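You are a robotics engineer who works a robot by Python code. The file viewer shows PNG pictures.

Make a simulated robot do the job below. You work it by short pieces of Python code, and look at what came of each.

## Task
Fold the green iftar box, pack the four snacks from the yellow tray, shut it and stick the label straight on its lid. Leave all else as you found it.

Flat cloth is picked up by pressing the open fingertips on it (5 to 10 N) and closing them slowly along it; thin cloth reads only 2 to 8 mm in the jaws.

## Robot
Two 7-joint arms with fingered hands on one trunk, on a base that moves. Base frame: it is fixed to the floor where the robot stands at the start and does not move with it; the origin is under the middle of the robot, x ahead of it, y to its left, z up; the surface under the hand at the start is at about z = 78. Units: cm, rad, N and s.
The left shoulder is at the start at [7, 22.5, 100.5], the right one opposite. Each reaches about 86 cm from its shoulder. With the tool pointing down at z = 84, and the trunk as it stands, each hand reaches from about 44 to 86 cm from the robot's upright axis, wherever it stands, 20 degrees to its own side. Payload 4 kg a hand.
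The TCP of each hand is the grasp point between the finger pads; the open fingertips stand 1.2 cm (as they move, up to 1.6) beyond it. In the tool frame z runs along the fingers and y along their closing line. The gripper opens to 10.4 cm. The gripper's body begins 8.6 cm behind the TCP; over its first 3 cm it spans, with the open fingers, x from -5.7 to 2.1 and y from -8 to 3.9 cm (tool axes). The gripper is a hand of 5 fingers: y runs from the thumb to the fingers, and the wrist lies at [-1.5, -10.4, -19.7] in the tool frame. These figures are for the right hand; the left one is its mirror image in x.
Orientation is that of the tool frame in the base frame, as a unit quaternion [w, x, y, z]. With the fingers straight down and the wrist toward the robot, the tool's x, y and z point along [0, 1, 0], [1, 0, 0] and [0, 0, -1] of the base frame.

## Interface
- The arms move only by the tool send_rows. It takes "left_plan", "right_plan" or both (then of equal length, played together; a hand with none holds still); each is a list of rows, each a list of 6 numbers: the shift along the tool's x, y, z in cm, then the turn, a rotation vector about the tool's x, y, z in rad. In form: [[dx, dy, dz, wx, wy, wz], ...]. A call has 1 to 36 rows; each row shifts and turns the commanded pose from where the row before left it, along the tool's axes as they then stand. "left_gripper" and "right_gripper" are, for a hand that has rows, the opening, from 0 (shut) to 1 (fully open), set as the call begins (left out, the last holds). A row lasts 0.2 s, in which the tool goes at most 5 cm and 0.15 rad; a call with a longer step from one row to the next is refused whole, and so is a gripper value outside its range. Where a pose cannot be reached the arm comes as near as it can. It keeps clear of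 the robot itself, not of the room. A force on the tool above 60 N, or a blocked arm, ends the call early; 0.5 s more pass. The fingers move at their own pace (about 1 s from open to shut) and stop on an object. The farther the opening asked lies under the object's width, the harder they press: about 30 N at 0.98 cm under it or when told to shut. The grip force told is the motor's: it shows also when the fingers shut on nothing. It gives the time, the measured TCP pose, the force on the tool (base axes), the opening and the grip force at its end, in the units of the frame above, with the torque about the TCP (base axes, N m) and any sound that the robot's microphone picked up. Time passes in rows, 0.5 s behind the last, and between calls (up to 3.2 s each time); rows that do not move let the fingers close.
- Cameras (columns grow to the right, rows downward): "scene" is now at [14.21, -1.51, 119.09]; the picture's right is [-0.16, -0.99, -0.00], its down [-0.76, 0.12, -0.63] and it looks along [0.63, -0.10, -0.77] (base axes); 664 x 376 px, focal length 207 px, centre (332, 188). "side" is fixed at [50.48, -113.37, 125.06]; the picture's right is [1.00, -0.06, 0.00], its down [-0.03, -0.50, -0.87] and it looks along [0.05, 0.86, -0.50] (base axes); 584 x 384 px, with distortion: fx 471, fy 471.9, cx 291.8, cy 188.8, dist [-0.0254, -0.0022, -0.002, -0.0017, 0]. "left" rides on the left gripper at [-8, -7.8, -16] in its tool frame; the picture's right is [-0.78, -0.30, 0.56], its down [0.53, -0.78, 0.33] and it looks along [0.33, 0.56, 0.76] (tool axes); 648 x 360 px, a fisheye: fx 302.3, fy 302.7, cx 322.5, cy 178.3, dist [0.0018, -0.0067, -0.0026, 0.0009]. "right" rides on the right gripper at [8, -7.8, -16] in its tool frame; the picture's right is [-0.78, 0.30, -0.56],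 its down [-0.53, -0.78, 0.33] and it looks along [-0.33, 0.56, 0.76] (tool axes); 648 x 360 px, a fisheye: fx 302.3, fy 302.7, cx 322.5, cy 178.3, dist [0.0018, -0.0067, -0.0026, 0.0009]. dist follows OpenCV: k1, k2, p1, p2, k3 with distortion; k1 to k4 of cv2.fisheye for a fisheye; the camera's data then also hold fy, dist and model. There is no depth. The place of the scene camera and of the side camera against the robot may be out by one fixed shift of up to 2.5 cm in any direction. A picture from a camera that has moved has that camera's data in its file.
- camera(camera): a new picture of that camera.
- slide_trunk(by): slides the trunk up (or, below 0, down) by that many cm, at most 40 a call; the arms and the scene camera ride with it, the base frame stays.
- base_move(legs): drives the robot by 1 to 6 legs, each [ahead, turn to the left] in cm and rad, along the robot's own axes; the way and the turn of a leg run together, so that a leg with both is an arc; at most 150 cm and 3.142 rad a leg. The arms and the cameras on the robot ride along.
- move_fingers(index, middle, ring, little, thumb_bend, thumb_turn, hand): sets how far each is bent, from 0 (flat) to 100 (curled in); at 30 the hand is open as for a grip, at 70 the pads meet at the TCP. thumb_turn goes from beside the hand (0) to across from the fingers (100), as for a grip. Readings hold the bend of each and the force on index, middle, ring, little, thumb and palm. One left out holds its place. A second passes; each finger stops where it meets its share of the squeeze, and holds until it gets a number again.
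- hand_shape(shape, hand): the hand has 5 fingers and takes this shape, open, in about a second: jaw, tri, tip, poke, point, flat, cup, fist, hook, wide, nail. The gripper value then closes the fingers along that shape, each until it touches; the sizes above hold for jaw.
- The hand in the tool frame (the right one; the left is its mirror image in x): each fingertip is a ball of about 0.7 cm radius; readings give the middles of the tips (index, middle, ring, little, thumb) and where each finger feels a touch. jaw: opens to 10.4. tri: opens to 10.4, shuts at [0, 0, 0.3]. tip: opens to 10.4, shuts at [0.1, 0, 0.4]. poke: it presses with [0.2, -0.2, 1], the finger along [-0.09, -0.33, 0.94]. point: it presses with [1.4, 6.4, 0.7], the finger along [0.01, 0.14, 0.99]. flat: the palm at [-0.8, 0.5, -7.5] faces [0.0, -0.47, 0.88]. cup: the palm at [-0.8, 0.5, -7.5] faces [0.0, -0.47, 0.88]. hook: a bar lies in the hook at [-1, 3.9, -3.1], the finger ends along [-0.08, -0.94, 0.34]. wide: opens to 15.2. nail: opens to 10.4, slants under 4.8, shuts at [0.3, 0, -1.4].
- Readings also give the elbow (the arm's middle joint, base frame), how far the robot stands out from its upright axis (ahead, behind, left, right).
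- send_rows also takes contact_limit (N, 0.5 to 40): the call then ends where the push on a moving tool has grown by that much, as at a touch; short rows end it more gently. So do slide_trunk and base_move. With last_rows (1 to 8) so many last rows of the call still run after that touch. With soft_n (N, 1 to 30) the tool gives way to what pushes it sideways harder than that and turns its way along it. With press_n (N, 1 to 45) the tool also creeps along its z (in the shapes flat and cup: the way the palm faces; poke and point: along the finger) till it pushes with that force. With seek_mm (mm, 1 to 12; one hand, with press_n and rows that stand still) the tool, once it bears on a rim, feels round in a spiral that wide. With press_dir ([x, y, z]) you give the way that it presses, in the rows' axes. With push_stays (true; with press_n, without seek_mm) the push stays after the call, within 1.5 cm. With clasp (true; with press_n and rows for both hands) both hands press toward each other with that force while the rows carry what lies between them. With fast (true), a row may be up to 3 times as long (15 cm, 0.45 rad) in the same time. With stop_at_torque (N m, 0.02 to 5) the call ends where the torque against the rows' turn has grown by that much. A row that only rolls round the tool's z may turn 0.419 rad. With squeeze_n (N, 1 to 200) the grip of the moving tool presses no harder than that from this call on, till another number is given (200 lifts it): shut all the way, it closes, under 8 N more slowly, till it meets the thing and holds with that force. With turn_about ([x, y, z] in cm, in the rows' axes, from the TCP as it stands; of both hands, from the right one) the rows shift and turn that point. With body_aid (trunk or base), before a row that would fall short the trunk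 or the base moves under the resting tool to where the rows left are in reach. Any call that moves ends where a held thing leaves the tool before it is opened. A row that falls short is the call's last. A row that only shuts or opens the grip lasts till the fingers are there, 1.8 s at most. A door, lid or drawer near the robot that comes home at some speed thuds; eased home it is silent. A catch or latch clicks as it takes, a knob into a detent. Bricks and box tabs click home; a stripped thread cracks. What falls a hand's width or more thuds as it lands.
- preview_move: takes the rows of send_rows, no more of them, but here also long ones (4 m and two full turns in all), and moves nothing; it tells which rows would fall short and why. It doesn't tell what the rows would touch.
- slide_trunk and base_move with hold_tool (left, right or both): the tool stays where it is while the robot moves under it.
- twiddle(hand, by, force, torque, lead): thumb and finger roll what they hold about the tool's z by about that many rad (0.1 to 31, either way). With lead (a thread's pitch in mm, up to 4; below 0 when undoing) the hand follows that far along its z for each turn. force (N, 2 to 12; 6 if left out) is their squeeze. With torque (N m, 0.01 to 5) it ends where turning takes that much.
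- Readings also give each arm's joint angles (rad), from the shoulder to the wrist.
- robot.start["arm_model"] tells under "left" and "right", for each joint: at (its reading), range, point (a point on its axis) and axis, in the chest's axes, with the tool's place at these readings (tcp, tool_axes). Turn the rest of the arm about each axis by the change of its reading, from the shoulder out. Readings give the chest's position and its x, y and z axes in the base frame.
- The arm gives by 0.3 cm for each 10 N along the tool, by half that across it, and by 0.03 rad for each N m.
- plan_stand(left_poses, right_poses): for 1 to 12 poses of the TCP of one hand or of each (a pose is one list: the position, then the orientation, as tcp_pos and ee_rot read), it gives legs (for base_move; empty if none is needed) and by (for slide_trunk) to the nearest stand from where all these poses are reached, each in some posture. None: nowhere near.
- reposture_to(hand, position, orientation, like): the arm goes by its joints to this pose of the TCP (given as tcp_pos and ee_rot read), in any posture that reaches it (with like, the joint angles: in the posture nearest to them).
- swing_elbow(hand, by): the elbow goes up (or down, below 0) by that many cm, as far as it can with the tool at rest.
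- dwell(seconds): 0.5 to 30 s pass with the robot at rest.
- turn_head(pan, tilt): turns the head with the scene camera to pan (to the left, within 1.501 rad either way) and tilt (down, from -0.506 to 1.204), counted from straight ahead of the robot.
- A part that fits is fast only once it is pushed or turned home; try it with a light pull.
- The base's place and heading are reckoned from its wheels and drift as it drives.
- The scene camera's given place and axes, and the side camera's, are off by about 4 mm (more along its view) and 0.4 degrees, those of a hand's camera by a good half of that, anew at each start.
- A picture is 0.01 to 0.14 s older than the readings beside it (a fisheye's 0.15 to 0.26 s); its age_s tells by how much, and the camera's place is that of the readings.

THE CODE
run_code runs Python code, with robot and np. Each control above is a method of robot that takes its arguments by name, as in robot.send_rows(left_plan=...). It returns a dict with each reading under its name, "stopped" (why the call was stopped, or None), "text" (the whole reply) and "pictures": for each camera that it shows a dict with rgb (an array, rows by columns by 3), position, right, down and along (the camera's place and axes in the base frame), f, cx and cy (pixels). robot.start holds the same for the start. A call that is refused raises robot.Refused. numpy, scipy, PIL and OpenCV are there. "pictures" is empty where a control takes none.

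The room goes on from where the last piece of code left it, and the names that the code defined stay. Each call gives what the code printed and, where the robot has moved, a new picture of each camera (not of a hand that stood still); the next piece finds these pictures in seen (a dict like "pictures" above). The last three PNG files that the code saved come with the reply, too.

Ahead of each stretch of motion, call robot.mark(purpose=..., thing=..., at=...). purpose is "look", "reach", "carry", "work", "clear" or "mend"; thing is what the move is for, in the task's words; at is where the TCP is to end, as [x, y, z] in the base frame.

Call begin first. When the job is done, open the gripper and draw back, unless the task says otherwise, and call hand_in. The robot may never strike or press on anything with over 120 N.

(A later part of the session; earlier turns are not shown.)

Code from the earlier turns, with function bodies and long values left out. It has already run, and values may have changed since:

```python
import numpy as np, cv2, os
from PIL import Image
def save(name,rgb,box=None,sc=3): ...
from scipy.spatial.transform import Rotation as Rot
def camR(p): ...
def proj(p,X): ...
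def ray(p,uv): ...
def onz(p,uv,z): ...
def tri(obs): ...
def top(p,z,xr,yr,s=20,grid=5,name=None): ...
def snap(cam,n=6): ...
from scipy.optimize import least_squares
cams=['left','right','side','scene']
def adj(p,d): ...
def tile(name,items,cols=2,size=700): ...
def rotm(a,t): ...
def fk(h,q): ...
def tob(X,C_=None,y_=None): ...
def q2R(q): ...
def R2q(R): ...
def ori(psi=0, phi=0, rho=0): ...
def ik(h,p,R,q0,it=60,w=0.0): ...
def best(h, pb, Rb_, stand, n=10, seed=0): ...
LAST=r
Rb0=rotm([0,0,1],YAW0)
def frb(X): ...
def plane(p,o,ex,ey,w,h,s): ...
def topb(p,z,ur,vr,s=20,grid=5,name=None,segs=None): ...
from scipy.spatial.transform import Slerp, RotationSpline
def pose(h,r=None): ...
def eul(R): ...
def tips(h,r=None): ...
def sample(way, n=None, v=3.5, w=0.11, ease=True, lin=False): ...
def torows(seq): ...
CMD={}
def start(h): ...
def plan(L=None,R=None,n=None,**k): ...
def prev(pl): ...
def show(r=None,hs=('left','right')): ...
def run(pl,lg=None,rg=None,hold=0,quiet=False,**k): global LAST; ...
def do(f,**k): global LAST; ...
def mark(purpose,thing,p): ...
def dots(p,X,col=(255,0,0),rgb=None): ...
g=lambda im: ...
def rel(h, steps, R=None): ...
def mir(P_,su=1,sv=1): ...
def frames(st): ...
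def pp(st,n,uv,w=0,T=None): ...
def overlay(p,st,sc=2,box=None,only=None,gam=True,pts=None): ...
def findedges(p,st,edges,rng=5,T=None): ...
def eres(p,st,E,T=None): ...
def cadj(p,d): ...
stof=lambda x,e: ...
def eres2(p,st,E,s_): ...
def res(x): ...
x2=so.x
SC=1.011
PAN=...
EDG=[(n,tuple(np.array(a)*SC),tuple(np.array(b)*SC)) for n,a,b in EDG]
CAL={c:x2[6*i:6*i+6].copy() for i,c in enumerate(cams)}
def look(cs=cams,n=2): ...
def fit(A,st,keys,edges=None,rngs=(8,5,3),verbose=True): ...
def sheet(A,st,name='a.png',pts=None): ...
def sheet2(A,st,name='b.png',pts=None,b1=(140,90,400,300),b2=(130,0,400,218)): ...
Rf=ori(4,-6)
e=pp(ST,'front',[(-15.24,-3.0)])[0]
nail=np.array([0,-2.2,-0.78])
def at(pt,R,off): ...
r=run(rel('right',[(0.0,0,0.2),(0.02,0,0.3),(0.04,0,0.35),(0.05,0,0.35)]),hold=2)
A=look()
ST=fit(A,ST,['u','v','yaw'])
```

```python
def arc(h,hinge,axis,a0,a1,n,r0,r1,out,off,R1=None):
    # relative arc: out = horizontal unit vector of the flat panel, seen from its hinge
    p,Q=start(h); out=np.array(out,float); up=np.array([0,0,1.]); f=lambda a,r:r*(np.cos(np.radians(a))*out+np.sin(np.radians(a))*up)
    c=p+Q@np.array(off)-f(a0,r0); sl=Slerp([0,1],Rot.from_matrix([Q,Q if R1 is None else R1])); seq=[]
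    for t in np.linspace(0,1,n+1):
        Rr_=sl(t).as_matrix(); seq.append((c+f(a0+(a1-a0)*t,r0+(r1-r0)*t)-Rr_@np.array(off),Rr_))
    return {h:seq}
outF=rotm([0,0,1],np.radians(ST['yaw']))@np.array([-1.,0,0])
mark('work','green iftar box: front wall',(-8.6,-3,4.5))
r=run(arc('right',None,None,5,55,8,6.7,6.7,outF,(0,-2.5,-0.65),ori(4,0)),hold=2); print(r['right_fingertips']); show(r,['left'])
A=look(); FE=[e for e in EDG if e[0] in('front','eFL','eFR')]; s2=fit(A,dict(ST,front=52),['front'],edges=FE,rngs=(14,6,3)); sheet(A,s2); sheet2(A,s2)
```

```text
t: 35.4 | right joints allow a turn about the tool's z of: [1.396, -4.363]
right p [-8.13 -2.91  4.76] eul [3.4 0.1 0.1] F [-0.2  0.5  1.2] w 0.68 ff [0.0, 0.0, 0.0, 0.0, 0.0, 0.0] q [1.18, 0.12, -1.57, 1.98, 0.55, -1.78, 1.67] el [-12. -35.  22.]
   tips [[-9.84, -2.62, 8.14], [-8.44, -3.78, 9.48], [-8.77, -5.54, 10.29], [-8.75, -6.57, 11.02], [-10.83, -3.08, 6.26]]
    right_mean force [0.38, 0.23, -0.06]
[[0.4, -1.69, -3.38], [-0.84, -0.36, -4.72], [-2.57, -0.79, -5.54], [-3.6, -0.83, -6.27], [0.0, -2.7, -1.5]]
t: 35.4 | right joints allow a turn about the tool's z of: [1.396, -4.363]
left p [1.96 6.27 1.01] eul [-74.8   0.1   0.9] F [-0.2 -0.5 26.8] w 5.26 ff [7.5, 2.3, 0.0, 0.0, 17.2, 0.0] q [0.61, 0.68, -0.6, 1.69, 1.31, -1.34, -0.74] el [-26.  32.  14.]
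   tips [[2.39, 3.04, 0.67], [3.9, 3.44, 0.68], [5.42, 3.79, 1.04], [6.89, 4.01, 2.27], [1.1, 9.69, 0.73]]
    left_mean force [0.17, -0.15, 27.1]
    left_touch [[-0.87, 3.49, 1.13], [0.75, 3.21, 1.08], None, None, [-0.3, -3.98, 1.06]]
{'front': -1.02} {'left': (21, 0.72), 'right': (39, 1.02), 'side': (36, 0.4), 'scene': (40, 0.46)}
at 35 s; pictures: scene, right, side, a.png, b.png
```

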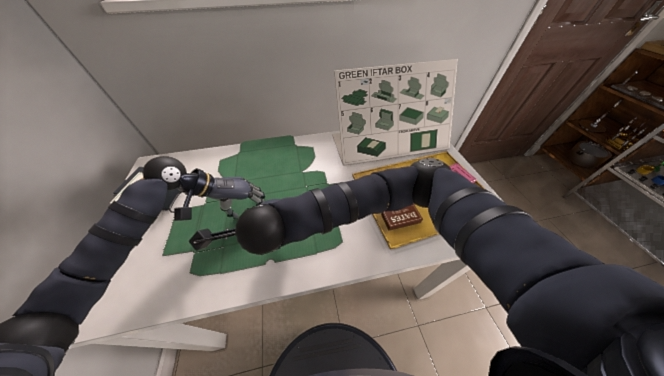

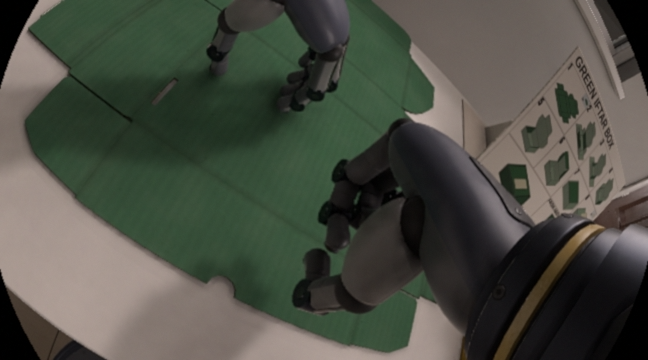

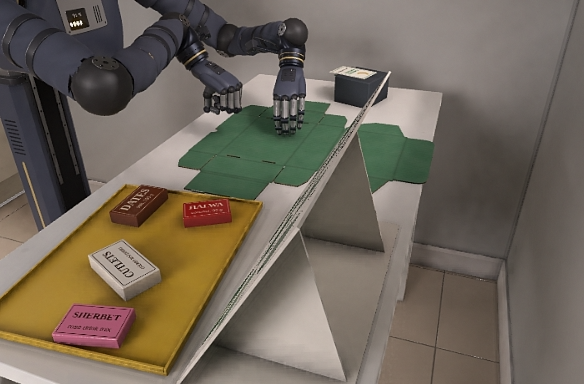

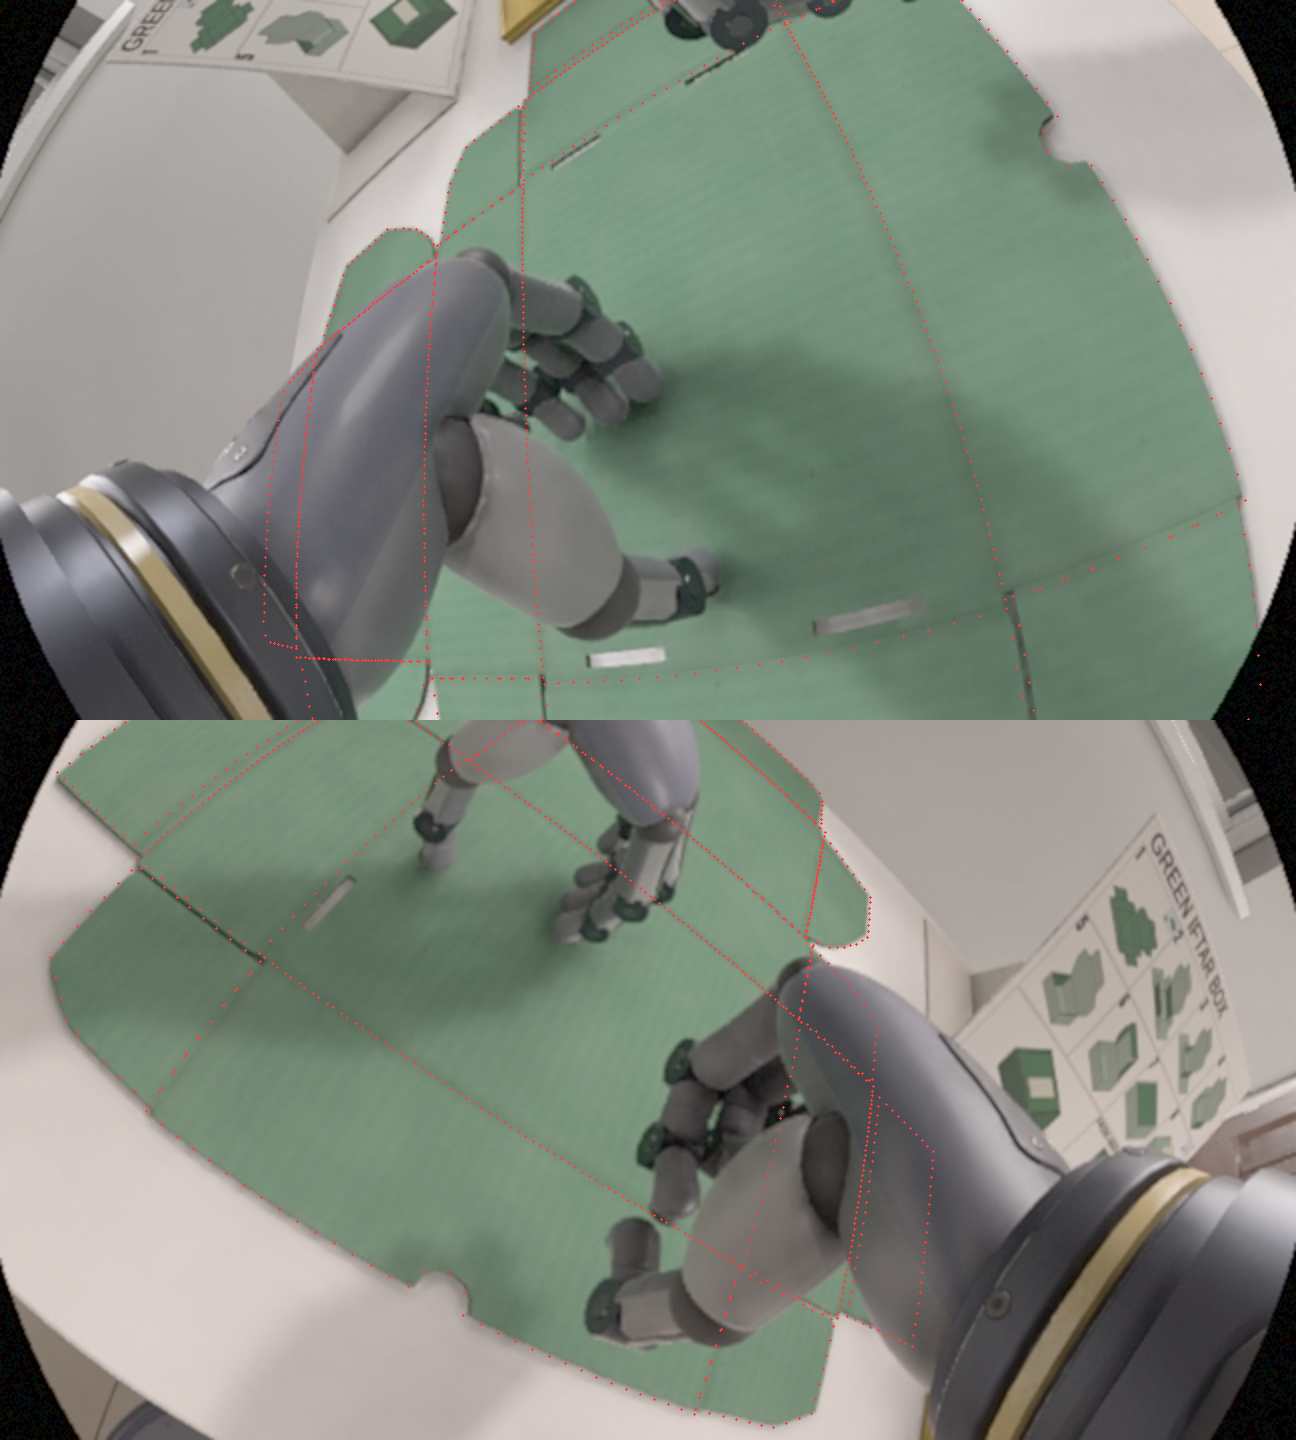

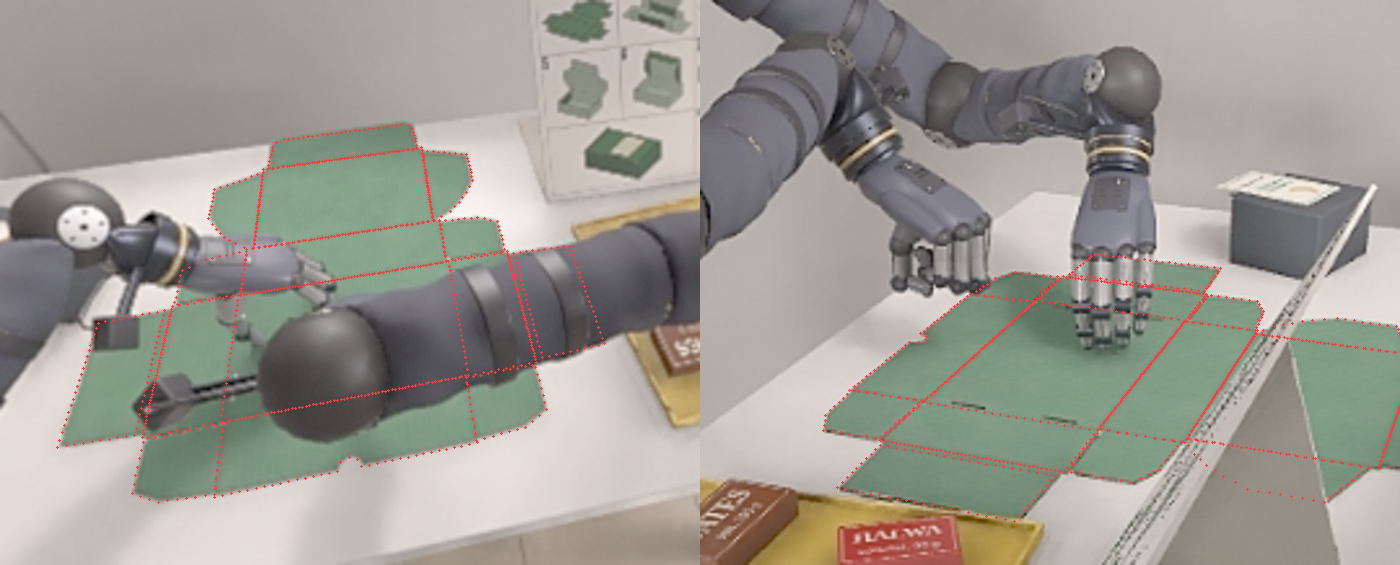

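```python
ST=fit(A,dict(ST,front=0),['u','v','yaw'])
mark('mend','green iftar box: front wall',(-11.5,-3,-1.0))
r=run(rel('left',[(0,0,0)]),hold=2,press_n=38,push_stays=True,quiet=True)
Rf=ori(ST['yaw'],6)
e=pp(ST,'front',[(-15.24,-2.8)])[0]; print(e)
nail=np.array([0,-2.15,-0.8]); CMD['right']=None
r=run(plan(R=[(at((e[0]-0.3,e[1],1.8),Rf,nail),Rf),(at((e[0]-0.55,e[1],-0.2),Rf,nail),Rf)],v=2))
r=run(rel('right',[(0,0,0)]*3+[(0.2,0.007,0)]*8),hold=2,press_n=3); print(r['right_fingertips']); show(r,['left'])
```

```text
{'u': 1.12, 'v': 0.36, 'yaw': 2.52} {'left': (46, 0.65), 'right': (59, 0.69), 'side': (89, 0.36), 'scene': (84, 0.29)}
[-13.97698559  -3.10766694  -0.05      ]
t: 38.3 | right joints allow a turn about the tool's z of: [1.047, -1.745]
right p [-12.32  -2.95  -0.82] eul [ 2.6  6.  -0.3] F [-0.7 -1.  -0.1] w 0.68 ff [0.0, 0.1, 0.0, 0.1, 0.2, 0.0] q [1.08, 0.08, -1.77, 2.01, 0.32, -1.83, 1.84] el [-13. -34.  18.]
   tips [[-14.37, -2.63, 2.36], [-13.13, -3.81, 3.84], [-13.56, -5.55, 4.62], [-13.63, -6.59, 5.35], [-15.16, -3.08, 0.39]]
t: 41.1 | right joints allow a turn about the tool's z of: [1.222, -1.571]
right p [-11.23  -3.01  -0.58] eul [ 2.9  5.4 -0.3] F [-14.3  -1.7   2.8] w 1.01 ff [0.1, 0.1, 0.0, 0.0, 13.1, 0.0] q [1.09, 0.09, -1.75, 1.99, 0.33, -1.8, 1.81] el [-13. -34.  19.]
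   tips [[-13.25, -2.69, 2.62], [-11.99, -3.86, 4.09], [-12.41, -5.61, 4.87], [-12.47, -6.64, 5.6], [-14.49, -2.93, 0.43]]
    right_mean force [-13.42, 4.0, 4.1]
    right_touch [None, None, None, None, [-0.21, -2.64, -0.54]]
[[0.4, -1.69, -3.38], [-0.84, -0.36, -4.72], [-2.57, -0.79, -5.54], [-3.6, -0.83, -6.27], [0.24, -3.14, -1.31]]
t: 41.1 | right joints allow a turn about the tool's z of: [1.222, -1.571]
left p [1.96 6.23 1.01] eul [-74.5   0.2   1.3] F [ 2.2  0.7 38.4] w 5.27 ff [9.0, 4.9, 0.1, 0.0, 23.9, 0.0] q [0.61, 0.68, -0.6, 1.69, 1.31, -1.34, -0.74] el [-26.  32.  13.]
   tips [[2.33, 2.96, 0.77], [3.86, 3.43, 0.65], [5.43, 3.77, 1.06], [6.9, 3.99, 2.3], [1.03, 9.76, 0.79]]
    left_mean force [2.35, -0.35, 37.01]
    left_touch [[-0.85, 3.4, 1.19], [0.68, 3.1, 1.16], None, None, [-0.4, -3.98, 1.07]]
at 41 s; pictures: scene, right, side
```

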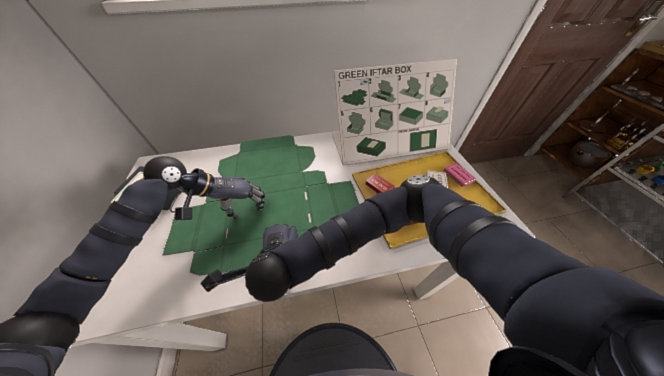

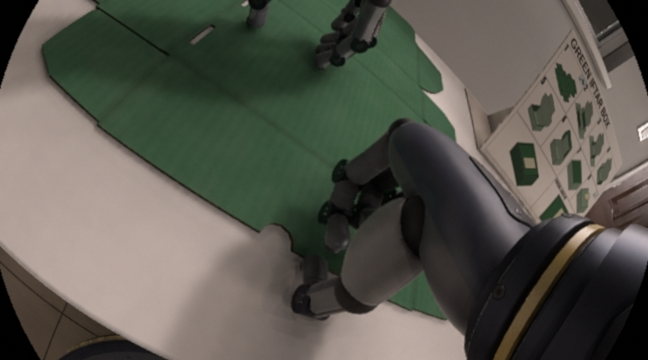

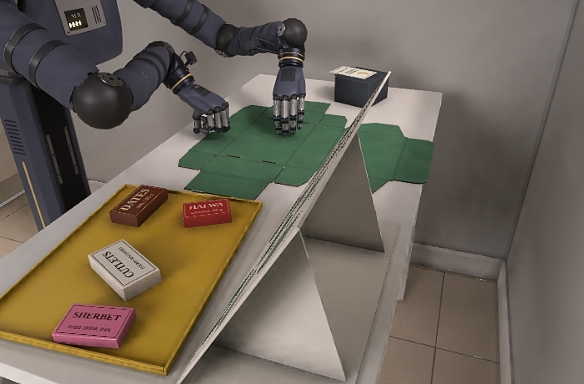

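```python
def show(r=None,hs=('left','right')):
    r=LAST if r is None else r
    extra=[l for l in r['text'].split('\n') if not l.startswith(('left_','right_','trunk','robot x','stands','chest','head pan','left joints','right joints'))]
    print(' | '.join(extra))
    for h in hs:
        p,R=pose(h,r); print(h,'p',p.round(2),'eul',eul(R).round(1),'F',force(h,r).round(1),'w',r[h+'_gripper_width'],'ff',r[h+'_finger forces'],'q',np.round(r[h+'_joint angles'],2).tolist(),'el',tob(r[h+'_elbow']).round(0))
        print('   tips',tips(h,r).round(2).tolist(),'touch',{i:t.round(2).tolist() for i,t in touches(h,r).items()})
def force(h,r=None):
    r=LAST if r is None else r; return Rb0.T@np.array(r.get(h+'_mean force',r[h+'_force']))
def touches(h,r=None):
    r=LAST if r is None else r; p,R=pose(h,r); return {i:p+R@np.array(t) for i,t in enumerate(r.get(h+'_touch') or []) if t is not None}
mark('work','green iftar box: front wall',(-9,-3,4))
outF=rotm([0,0,1],np.radians(ST['yaw']))@np.array([-1.,0,0]); hingeF=pp(ST,'base',[(-7.96,-2.8)],w=-0.1)[0]+np.array([0.2,0,0])
def state(h,hinge,out,d=4):
    t=touches(h).get(d); F=-force(h)
    if t is None: return None
    v=t-hinge; a=np.degrees(np.arctan2(v[2],v@out)); er=np.cos(np.radians(a))*out+np.sin(np.radians(a))*np.array([0,0,1]); et=-np.sin(np.radians(a))*out+np.cos(np.radians(a))*np.array([0,0,1])
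    return dict(a=round(a,1),r=round(float(np.hypot(v@out,v[2])),2),N=round(float(-F@er),1),T=round(float(F@et),1),off=(np.array(LAST[h+'_touch'][d])-LAST[h+'_fingertips'][d]).round(2))
a=-2.; phi=6; dr=0
for k in range(4):
    da=5; phi+=2.5
    r=run(arc('right',None,None,a,a+da,3,6.45,6.45-dr,outF,(0,-2.6,-0.55),ori(ST['yaw'],phi)),hold=2,quiet=True); a+=da
    s_=state('right',hingeF,outF); print(a,s_,LAST['right_finger forces'][4])
    if s_ is None: break
    dr=float(np.clip((14-s_['N'])*0.05,-0.1,0.2))
```

```text
3.0 {'a': np.float64(1.1), 'r': 7.37, 'N': 11.4, 'T': 0.4, 'off': array([-0.31,  0.4 ,  0.8 ])} 11.7
8.0 {'a': np.float64(4.6), 'r': 7.15, 'N': 12.3, 'T': 1.9, 'off': array([-0.42,  0.4 ,  0.95])} 12.0
13.0 {'a': np.float64(9.4), 'r': 7.17, 'N': 12.7, 'T': 3.4, 'off': array([-0.37,  0.39,  0.87])} 13.0
18.0 {'a': np.float64(14.4), 'r': 6.98, 'N': 12.6, 'T': 4.8, 'off': array([-0.41,  0.47,  0.89])} 12.4
at 46 s; pictures: scene, right, side
```

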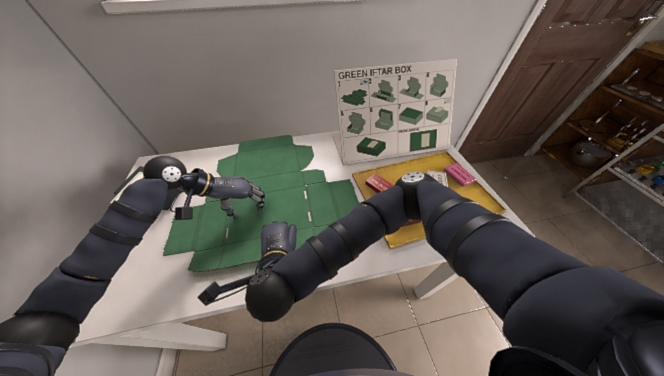

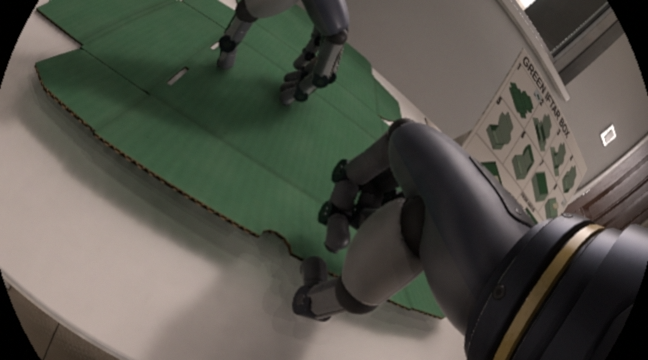

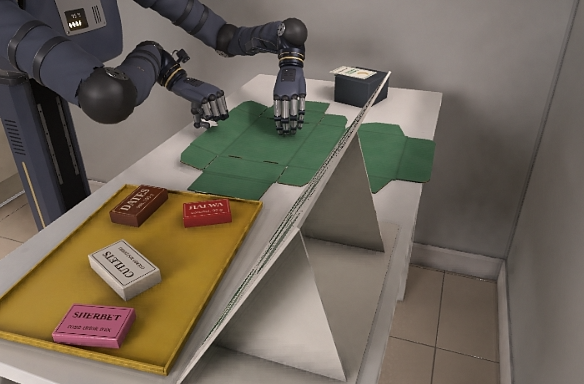

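```python
A=look(); NF=[e for e in EDG if e[0] not in('front','eFL','eFR')]
ST=fit(A,dict(ST,yaw=4,u=1.6),['u','v','yaw'],edges=NF); s2=fit(A,dict(ST,front=14),['front'],edges=FE,rngs=(6,3)); show()
Image.fromarray(overlay(A['right'],s2,sc=4,box=(60,100,400,340),pts=[touches('right')[4]])).save('a.png')
tile('b.png',[(g(A['side']['rgb']),(165,85,245,165)),(g(A['right']['rgb']),(270,230,360,320))])
```

```text
{'u': 1.47, 'v': 0.33, 'yaw': 3.38} {'left': (26, 0.45), 'right': (12, 0.49), 'side': (54, 0.34), 'scene': (55, 0.24)}
{'front': 14.22} {'left': (2, 1.96), 'right': (4, 0.5), 'side': (29, 0.2), 'scene': (3, 0.27)}
t: 46.1
left p [2.09 6.34 1.13] eul [-74.4  -0.    1.4] F [ 3.9  1.6 37. ] w 5.28 ff [12.8, 1.7, 0.0, 0.0, 22.6, 0.0] q [0.61, 0.68, -0.6, 1.69, 1.3, -1.34, -0.74] el [-25.  31.  14.]
   tips [[2.57, 3.01, 0.81], [4.03, 3.52, 0.78], [5.57, 3.88, 1.17], [7.04, 4.1, 2.41], [1.18, 9.8, 0.84]] touch {0: [2.3, 2.81, 0.01], 1: [3.63, 3.55, 0.05], 4: [0.88, 10.13, 0.09]}
right p [-10.66  -3.06   1.9 ] eul [ 2.7 16.3  0. ] F [-13.2  -3.4  -1.5] w 1.11 ff [0.1, 0.1, 0.0, 0.0, 12.4, 0.0] q [1.12, 0.06, -1.82, 2.05, 0.17, -1.9, 1.86] el [-13. -33.  20.]
   tips [[-13.25, -2.79, 4.67], [-12.29, -3.98, 6.33], [-12.85, -5.74, 6.99], [-13.04, -6.78, 7.68], [-13.96, -3.16, 2.31]] touch {4: [-13.24, -3.53, 1.59]}
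at 46 s; pictures: a.png, b.png
```

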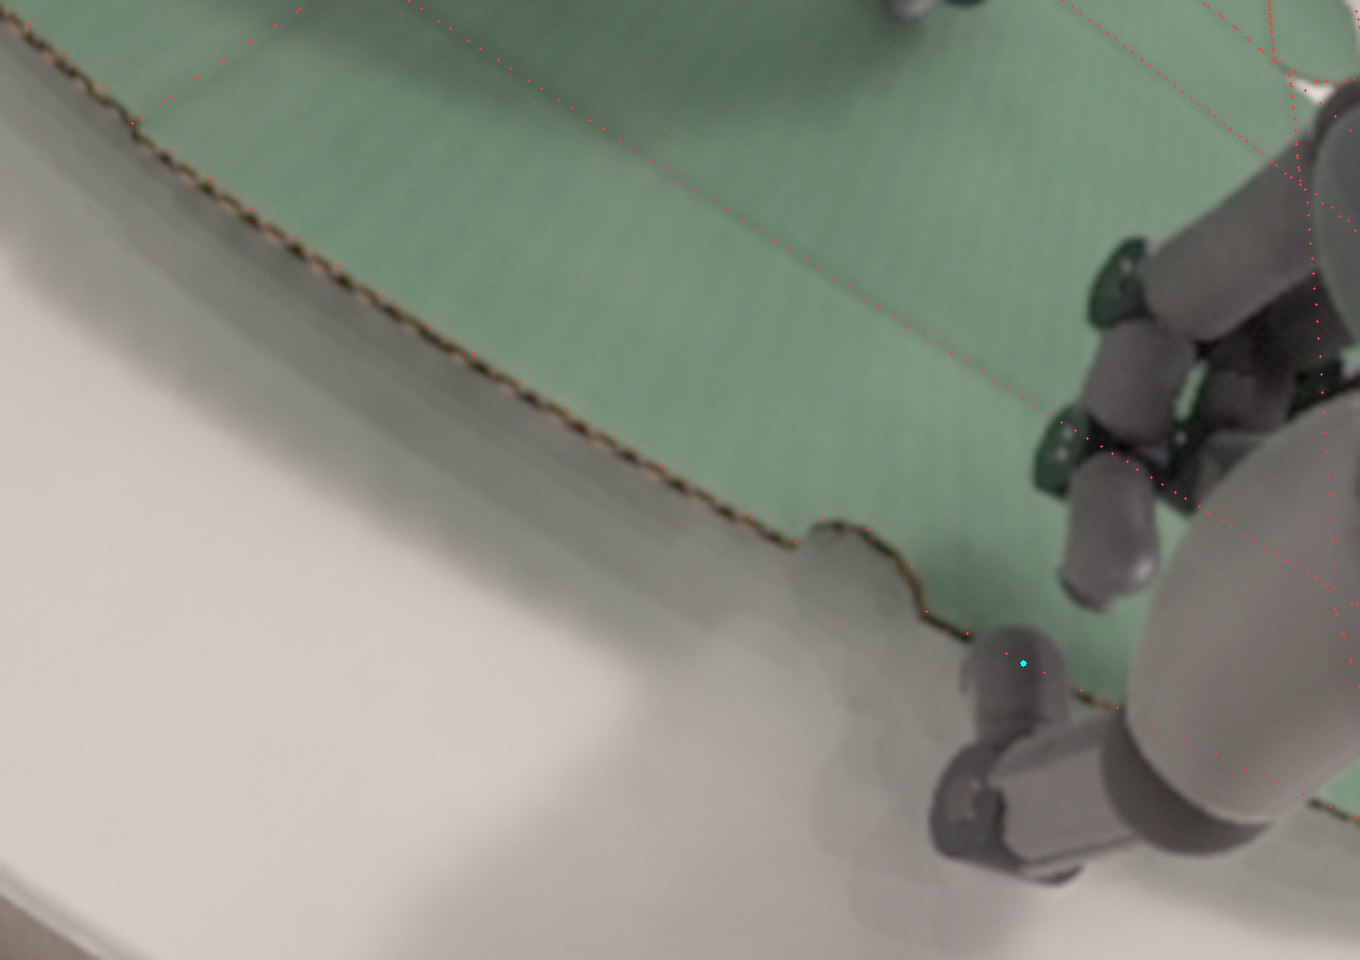

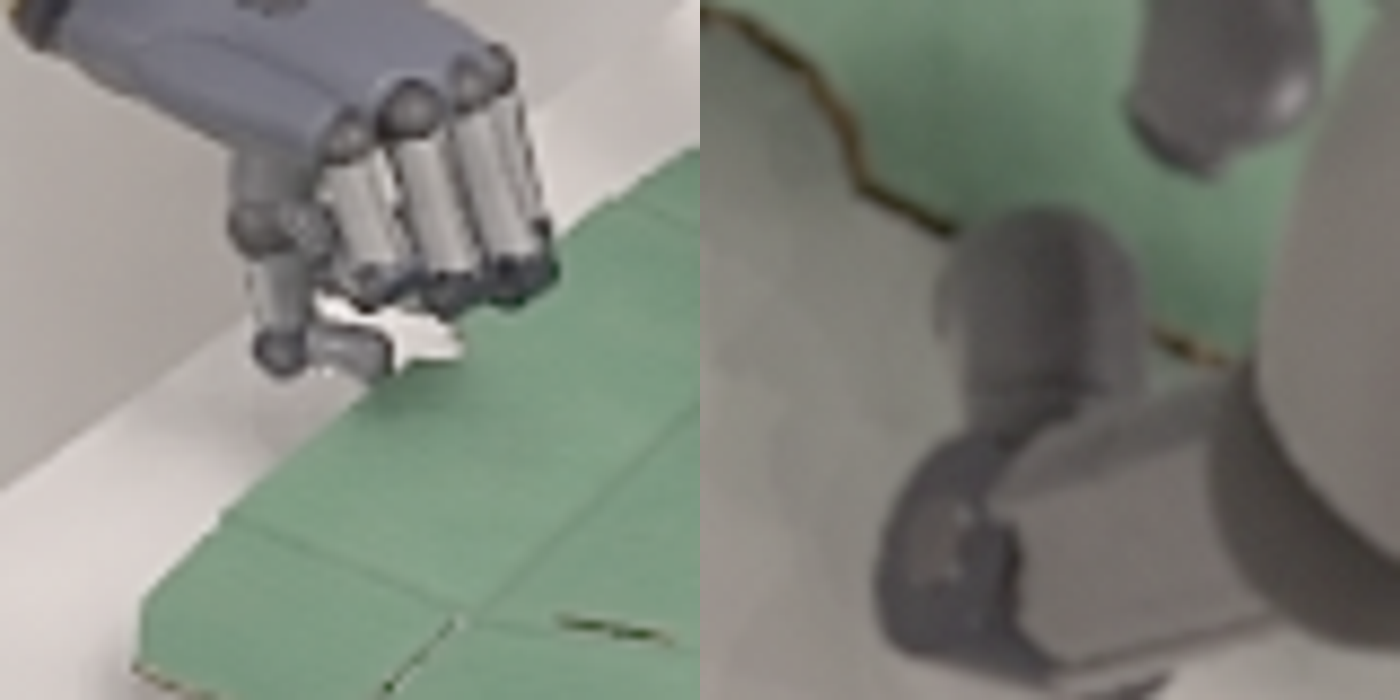

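```python
r=run(rel('left',[(0,0,0)]),hold=1,press_n=45,push_stays=True,quiet=True)
outF=rotm([0,0,1],np.radians(ST['yaw']))@np.array([-1.,0,0]); hingeF=pp(ST,'base',[(-7.96,-2.8)],w=-0.1)[0]
a=15.; dr=0.08
for k in range(4):
    da=4
    r=run(arc('right',None,None,a,a+da,3,6.4,6.4-dr,outF,(0,-2.6,-0.55)),hold=2,quiet=True); a+=da
    s_=state('right',hingeF,outF); print(a,s_,LAST['right_finger forces'][4],force('right').round(1))
    if s_ is None: break
    dr=float(np.clip((14-s_['N'])*0.05,-0.1,0.2))
```

```text
19.0 None 0.0 [ 0.  -0.3  0.1]
at 48 s; pictures: scene, right, side
```

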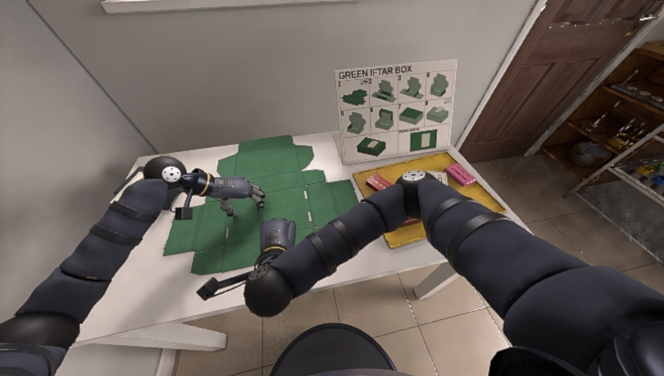

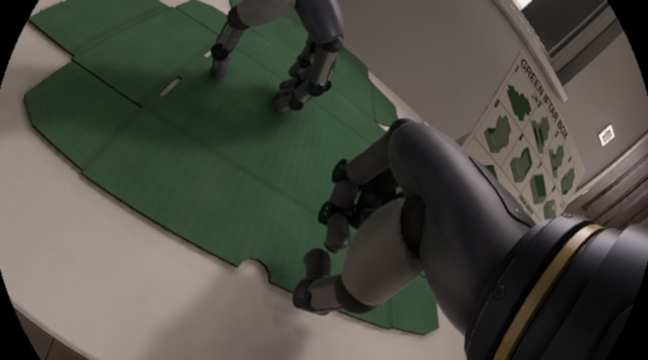

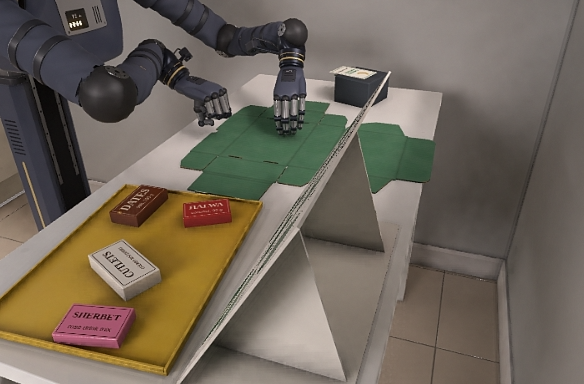

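```python
A=look(); ST=fit(A,dict(ST,front=0),['u','v','yaw','front']); ST['front']=0
Image.fromarray(np.vstack([topb(A[c],-0.3,(-28,-8),(-30,35),s=20,grid=2) for c in ['left','right','scene']])).save('a.png')
CMD['right']=None; CMD['left']=None
pl=plan(R=[((-16,-7,5),ori(8,16)),((-24.2,-8,2),ori(10,18)),((-24.2,-8,-1.8),ori(10,18))]); prev(pl)
pl=plan(L=[((1.5,4.5,2),ori(-87,0)),((-9,4.5,1),ori(-87,0))]); prev(pl)
```

```text
{'u': 1.51, 'v': 0.36, 'yaw': 3.45, 'front': -0.87} {'left': (42, 0.76), 'right': (41, 0.56), 'side': (92, 0.4), 'scene': (72, 0.25)}
7 rows; right hand would fall short: row 4, 5, 6, 7 (row 4: the arm would meet the robot's body; short by 4.3 cm and 0.017 rad; the last pose is in reach with the trunk moved by 5.0 cm; with body_aid the robot looks for a place from which the rows are in reach)
right fingertips at the last pose, as now bent (base frame): [[21.5, -7.1, 79.5], [22.1, -8.6, 81.1], [21.1, -10.0, 81.8], [20.5, -11.0, 82.4], [21.1, -7.3, 77.3]]
6 rows; every row is in reach
left fingertips at the last pose, as now bent (base frame): [[41.2, -5.8, 76.7], [42.7, -6.4, 76.7], [44.1, -7.2, 77.0], [45.4, -7.9, 78.1], [44.4, 0.2, 76.8]]
at 48 s; pictures: scene, side, a.png
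```

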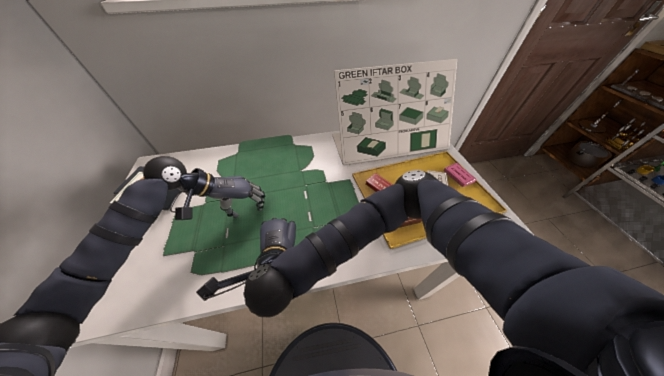

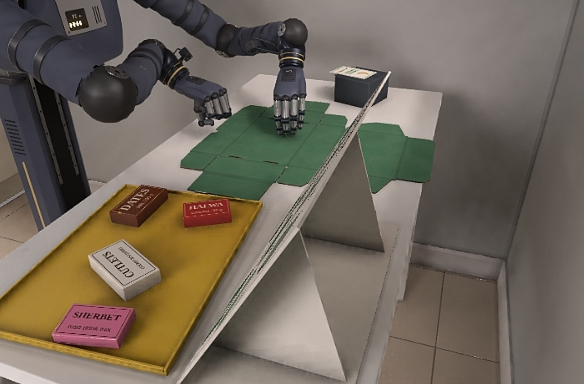

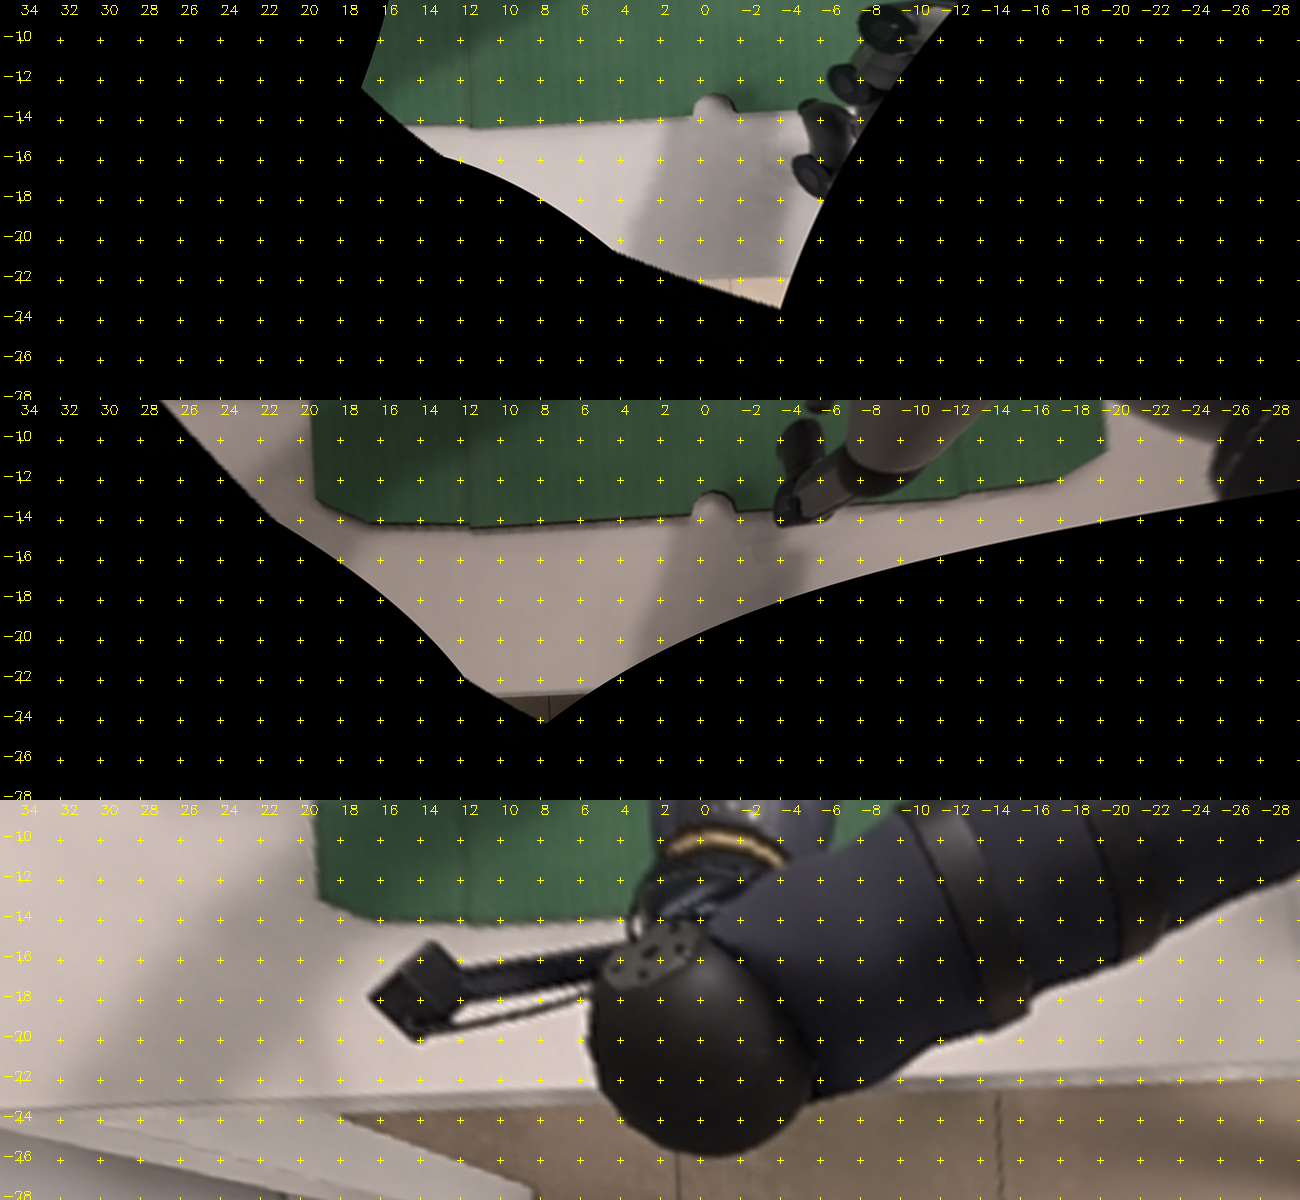

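```python
import re, ast
def cmdpose(h):
    t=robot.preview_move(**{h+'_plan':[[0.]*6]})['text']; m=re.search(h+r' fingertips at the last pose[^:]*: (\[\[.*?\]\])',t)
    X=tob(np.array(ast.literal_eval(m.group(1)))); p,R=pose(h); return p+(X-tips(h)).mean(0),R
def start(h):
    if CMD.get(h) is None: CMD[h]=cmdpose(h)
    return CMD[h]
for h in ['left','right']: print(h,pose(h)[0].round(2),cmdpose(h)[0].round(2))
for psi,phi,v in [(10,18,-8),(20,18,-8),(20,14,-9),(30,16,-9)]:
    Q=ori(psi,phi); th=np.array([0.08,-2.64,-1.57])
    pl=plan(R=[(at((-21,v+1,3.5),Q,th),Q),(at((-24.8,v,1),Q,th),Q),(at((-24.8,v,-1.2),Q,th),Q),(at((-22.8,v,-1.2),Q,th),Q)]); prev(pl)
```

```text
left [2.13 6.28 0.97] [ 1.83  6.47 -1.63]
right [-9.99 -2.81  2.36] [-9.81 -2.77  2.4 ]
6 rows; right hand would fall short: row 3, 4, 5 (row 3: the arm would meet the robot's body; short by 2.3 cm and 0.035 rad; the last pose is in reach with the trunk moved by 5.0 cm; with body_aid the robot looks for a place from which the rows are in reach)
right fingertips at the last pose, as now bent (base frame): [[25.5, -8.6, 79.3], [26.1, -10.0, 81.0], [25.0, -11.5, 81.6], [24.4, -12.4, 82.2], [25.1, -8.8, 77.2]]
7 rows; right hand would fall short: row 4, 5, 6 (row 4: the arm would meet the robot's body; short by 2.8 cm and 0.07 rad; the last pose is in reach with the trunk moved by 5.0 cm; with body_aid the robot looks for a place from which the rows are in reach)
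right fingertips at the last pose, as now bent (base frame): [[25.5, -8.5, 79.3], [26.3, -9.8, 81.0], [25.5, -11.4, 81.6], [25.1, -12.5, 82.2], [25.1, -8.8, 77.2]]
7 rows; right hand would fall short: row 4, 5 (row 4: the arm would meet the robot's body; short by 1.8 cm and 0.035 rad; the last pose is in reach with the trunk moved by 5.0 cm; with body_aid the robot looks for a place from which the rows are in reach)
right fingertips at the last pose, as now bent (base frame): [[25.2, -9.4, 79.3], [26.1, -10.7, 80.9], [25.4, -12.4, 81.5], [25.0, -13.4, 82.2], [24.6, -9.7, 77.2]]
8 rows; right hand would fall short: row 6, 7 (row 6: the arm would meet the robot's body; short by 3.7 cm and 0.0 rad; the last pose is in reach with the trunk moved by 5.0 cm; with body_aid the robot looks for a place from which the rows are in reach)
right fingertips at the last pose, as now bent (base frame): [[25.0, -9.4, 79.3], [26.1, -10.5, 80.9], [25.7, -12.2, 81.6], [25.5, -13.4, 82.2], [24.6, -9.7, 77.2]]
at 48 s; pictures: scene, side
```

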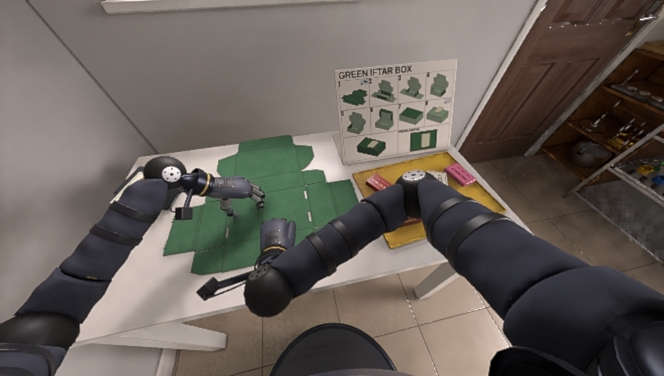

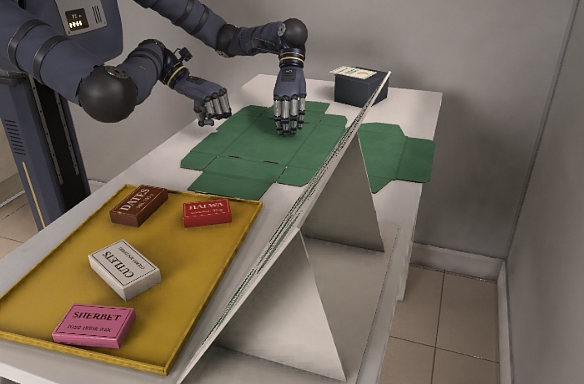

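```python
mark('work','green iftar box: draw the front wall over the table edge',(-8.9,4.3,1.0))
do('slide_trunk',by=8); CMD={}
do('move_fingers',hand='right',index=100); print(LAST['right_fingertips'])
th=np.array([0.08,-2.64,-1.57]); Q=ori(12,18); QL=ori(-87,0)
pl=plan(L=[((1.6,4.6,1.5),QL)],R=[(at((-22,-7,7),Q,th),Q),(at((-25.2,-8,2.5),Q,th),Q)],n=7); prev(pl)
r=run(pl,lg=1.0)
r=run(rel('left',[(0,0,0)]),hold=3,press_n=12)
```

```text
[[0.52, -0.63, -5.76], [-0.84, -0.36, -4.72], [-2.57, -0.79, -5.54], [-3.6, -0.83, -6.27], [0.08, -2.66, -1.54]]
7 rows; right hand would fall short: row 3, 4, 5, 6, 7 (row 3: the arm would meet the robot's body; short by 0.8 cm and 0.017 rad; the last pose is in reach with the trunk moved by 5.0 cm; with body_aid the robot looks for a place from which the rows are in reach)
left fingertips at the last pose, as now bent (base frame): [[50.8, -10.7, 79.5], [52.4, -11.3, 79.5], [53.8, -12.0, 79.9], [55.2, -12.7, 81.1], [53.9, -4.7, 79.6]]
right fingertips at the last pose, as now bent (base frame): [[23.7, -7.6, 85.6], [24.0, -9.0, 84.6], [23.0, -10.5, 85.2], [22.5, -11.5, 85.9], [23.0, -7.8, 80.8]]
t: 52.4 | right hand out of reach, approached as far as the arm can: row 3 (row 3: the arm would meet the robot's body; short by 0.8 cm and 0.017 rad)
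left p [1.78 5.77 2.22] eul [-79.9   0.1   0.2] F [ 0.8 -1.  -0.2] w 9.89 ff [0.0, 0.1, 0.1, 0.0, 0.1, 0.0] q [0.6, 0.65, -0.63, 1.63, 1.34, -1.35, -0.86] el [-26.  31.  17.]
   tips [[2.16, -0.03, 1.96], [3.9, 0.13, 1.84], [5.63, 0.39, 2.25], [6.86, 1.19, 3.99], [0.7, 11.73, 2.09]] touch {}
right p [-15.66  -5.2    6.77] eul [ 7.8 17.6 -0.1] F [-0.  -0.4 -0.6] w 3.29 ff [0.1, 0.0, 0.1, 0.0, 0.0, 0.0] q [1.16, 0.06, -1.95, 2.26, 0.15, -2.01, 1.95] el [-12. -33.  24.]
   tips [[-18.05, -4.99, 12.07], [-17.3, -6.27, 11.16], [-17.72, -8.07, 11.81], [-17.83, -9.12, 12.5], [-18.64, -5.53, 7.43]] touch {}
t: 53.7
left p [1.85 5.64 0.95] eul [-79.8   1.2   0.5] F [-0.6  0.8  4.2] w 10.26 ff [0.1, 9.5, 0.0, 0.0, 0.6, 0.0] q [0.58, 0.64, -0.62, 1.61, 1.34, -1.31, -0.9] el [-26.  31.  16.]
   tips [[2.24, -0.16, 0.8], [3.87, 0.14, 0.78], [5.71, 0.26, 1.11], [6.93, 1.1, 2.84], [0.76, 11.59, 0.7]] touch {1: [3.7, -0.26, -0.0], 4: [0.78, 11.55, -0.11]}
at 54 s; pictures: scene, right, left, side
```

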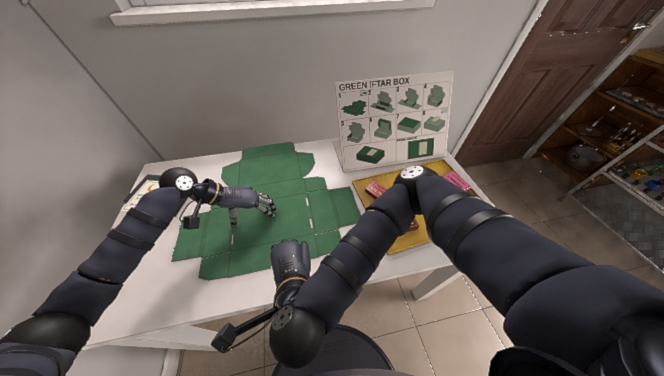

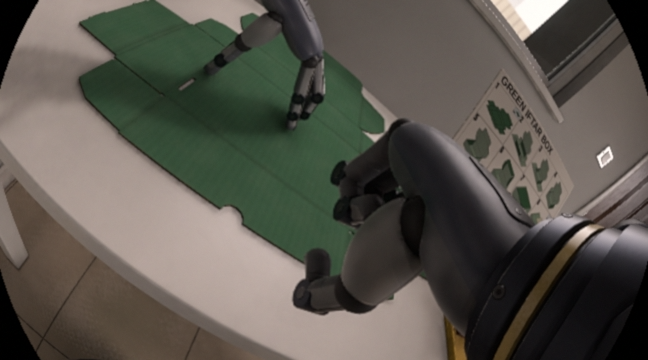

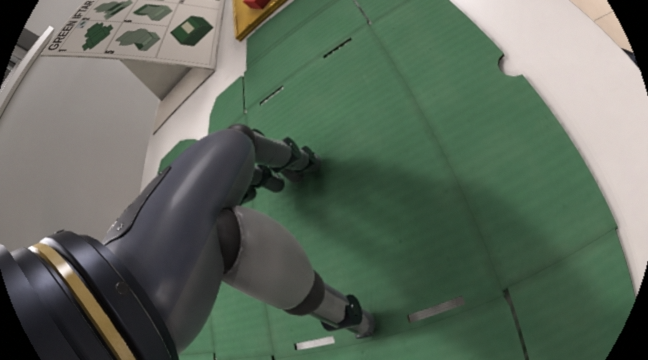

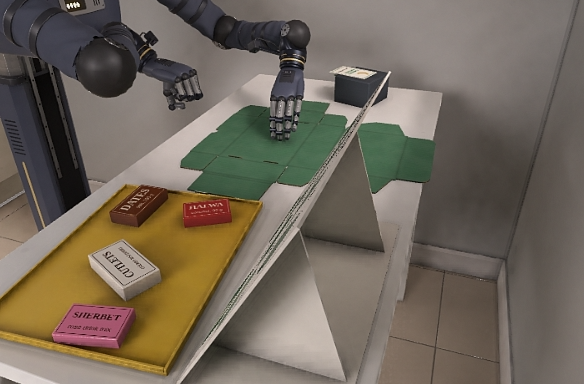

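```python
def ok(pl,verbose=True):
    t=robot.preview_move(**{h+'_plan':torows(s) for h,s in pl.items()})['text']
    if 'fall short' in t:
        if verbose: print('PREVIEW:',t.split('\n')[0][:500])
        return False
    return True
def go(pl,**k):
    if not ok(pl): raise RuntimeError('not in reach')
    return run(pl,**k)
mark('work','green iftar box: draw the front wall over the table edge',(-8.5,5.6,1.0))
r=run(rel('left',[(0,0,0)]),hold=2,press_n=14,push_stays=True)
do('base_move',legs=[[-10.4,0]]); CMD={}; show(); print(LAST['robot x, y, heading'])
A=look(); ST=fit({c:A[c] for c in ['left','right','scene']},dict(ST,u=ST['u']-10.4),['u','v','yaw'])
Image.fromarray(np.vstack([topb(A[c],-0.3,(-30,-10),(-30,35),s=20,grid=2) for c in ['left','right','scene']])).save('a.png')
```

```text
t: 54.4
left p [1.82 5.67 0.93] eul [-79.9   1.4   0.7] F [-2.7  2.6 12.3] w 9.69 ff [0.0, 13.0, 0.0, 0.0, 0.9, 0.0] q [0.58, 0.65, -0.62, 1.61, 1.34, -1.31, -0.91] el [-26.  31.  16.]
   tips [[2.21, -0.13, 0.8], [3.86, -0.03, 0.69], [5.67, 0.29, 1.12], [6.89, 1.13, 2.85], [0.75, 11.63, 0.66]] touch {1: [3.73, -0.28, 0.01], 4: [0.81, 11.62, -0.02]}
t: 56.2
left p [-8.14  5.58  0.79] eul [-79.6   1.2   0.8] F [ 2.4 -2.3 11.2] w 9.38 ff [0.1, 9.4, 0.0, 0.0, 1.3, 0.0] q [0.58, 0.64, -0.62, 1.61, 1.33, -1.3, -0.89] el [-37.  31.  16.]
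   tips [[-7.72, -0.21, 0.63], [-6.02, -0.17, 0.63], [-4.26, 0.23, 0.96], [-3.06, 1.06, 2.7], [-9.34, 11.23, 0.64]] touch {1: [-6.17, -0.6, -0.2], 4: [-9.51, 11.25, -0.27]}
right p [-25.94  -5.16   6.72] eul [ 7.9 17.4  0. ] F [-0.3 -0.  -0.5] w 3.29 ff [0.0, 0.0, 0.0, 0.0, 0.0, 0.0] q [1.16, 0.06, -1.94, 2.26, 0.15, -2.01, 1.95] el [-23. -33.  24.]
   tips [[-28.32, -4.97, 12.03], [-27.57, -6.24, 11.11], [-27.98, -8.04, 11.77], [-28.09, -9.1, 12.45], [-28.93, -5.5, 7.39]] touch {}
[-9.34, 4.87, -0.444]
{'u': -13.13, 'v': 0.09, 'yaw': 5.3} {'left': (2, 1.28), 'right': (8, 1.05), 'scene': (10, 1.2)}
at 57 s; pictures: scene, right, left, side, a.png
```

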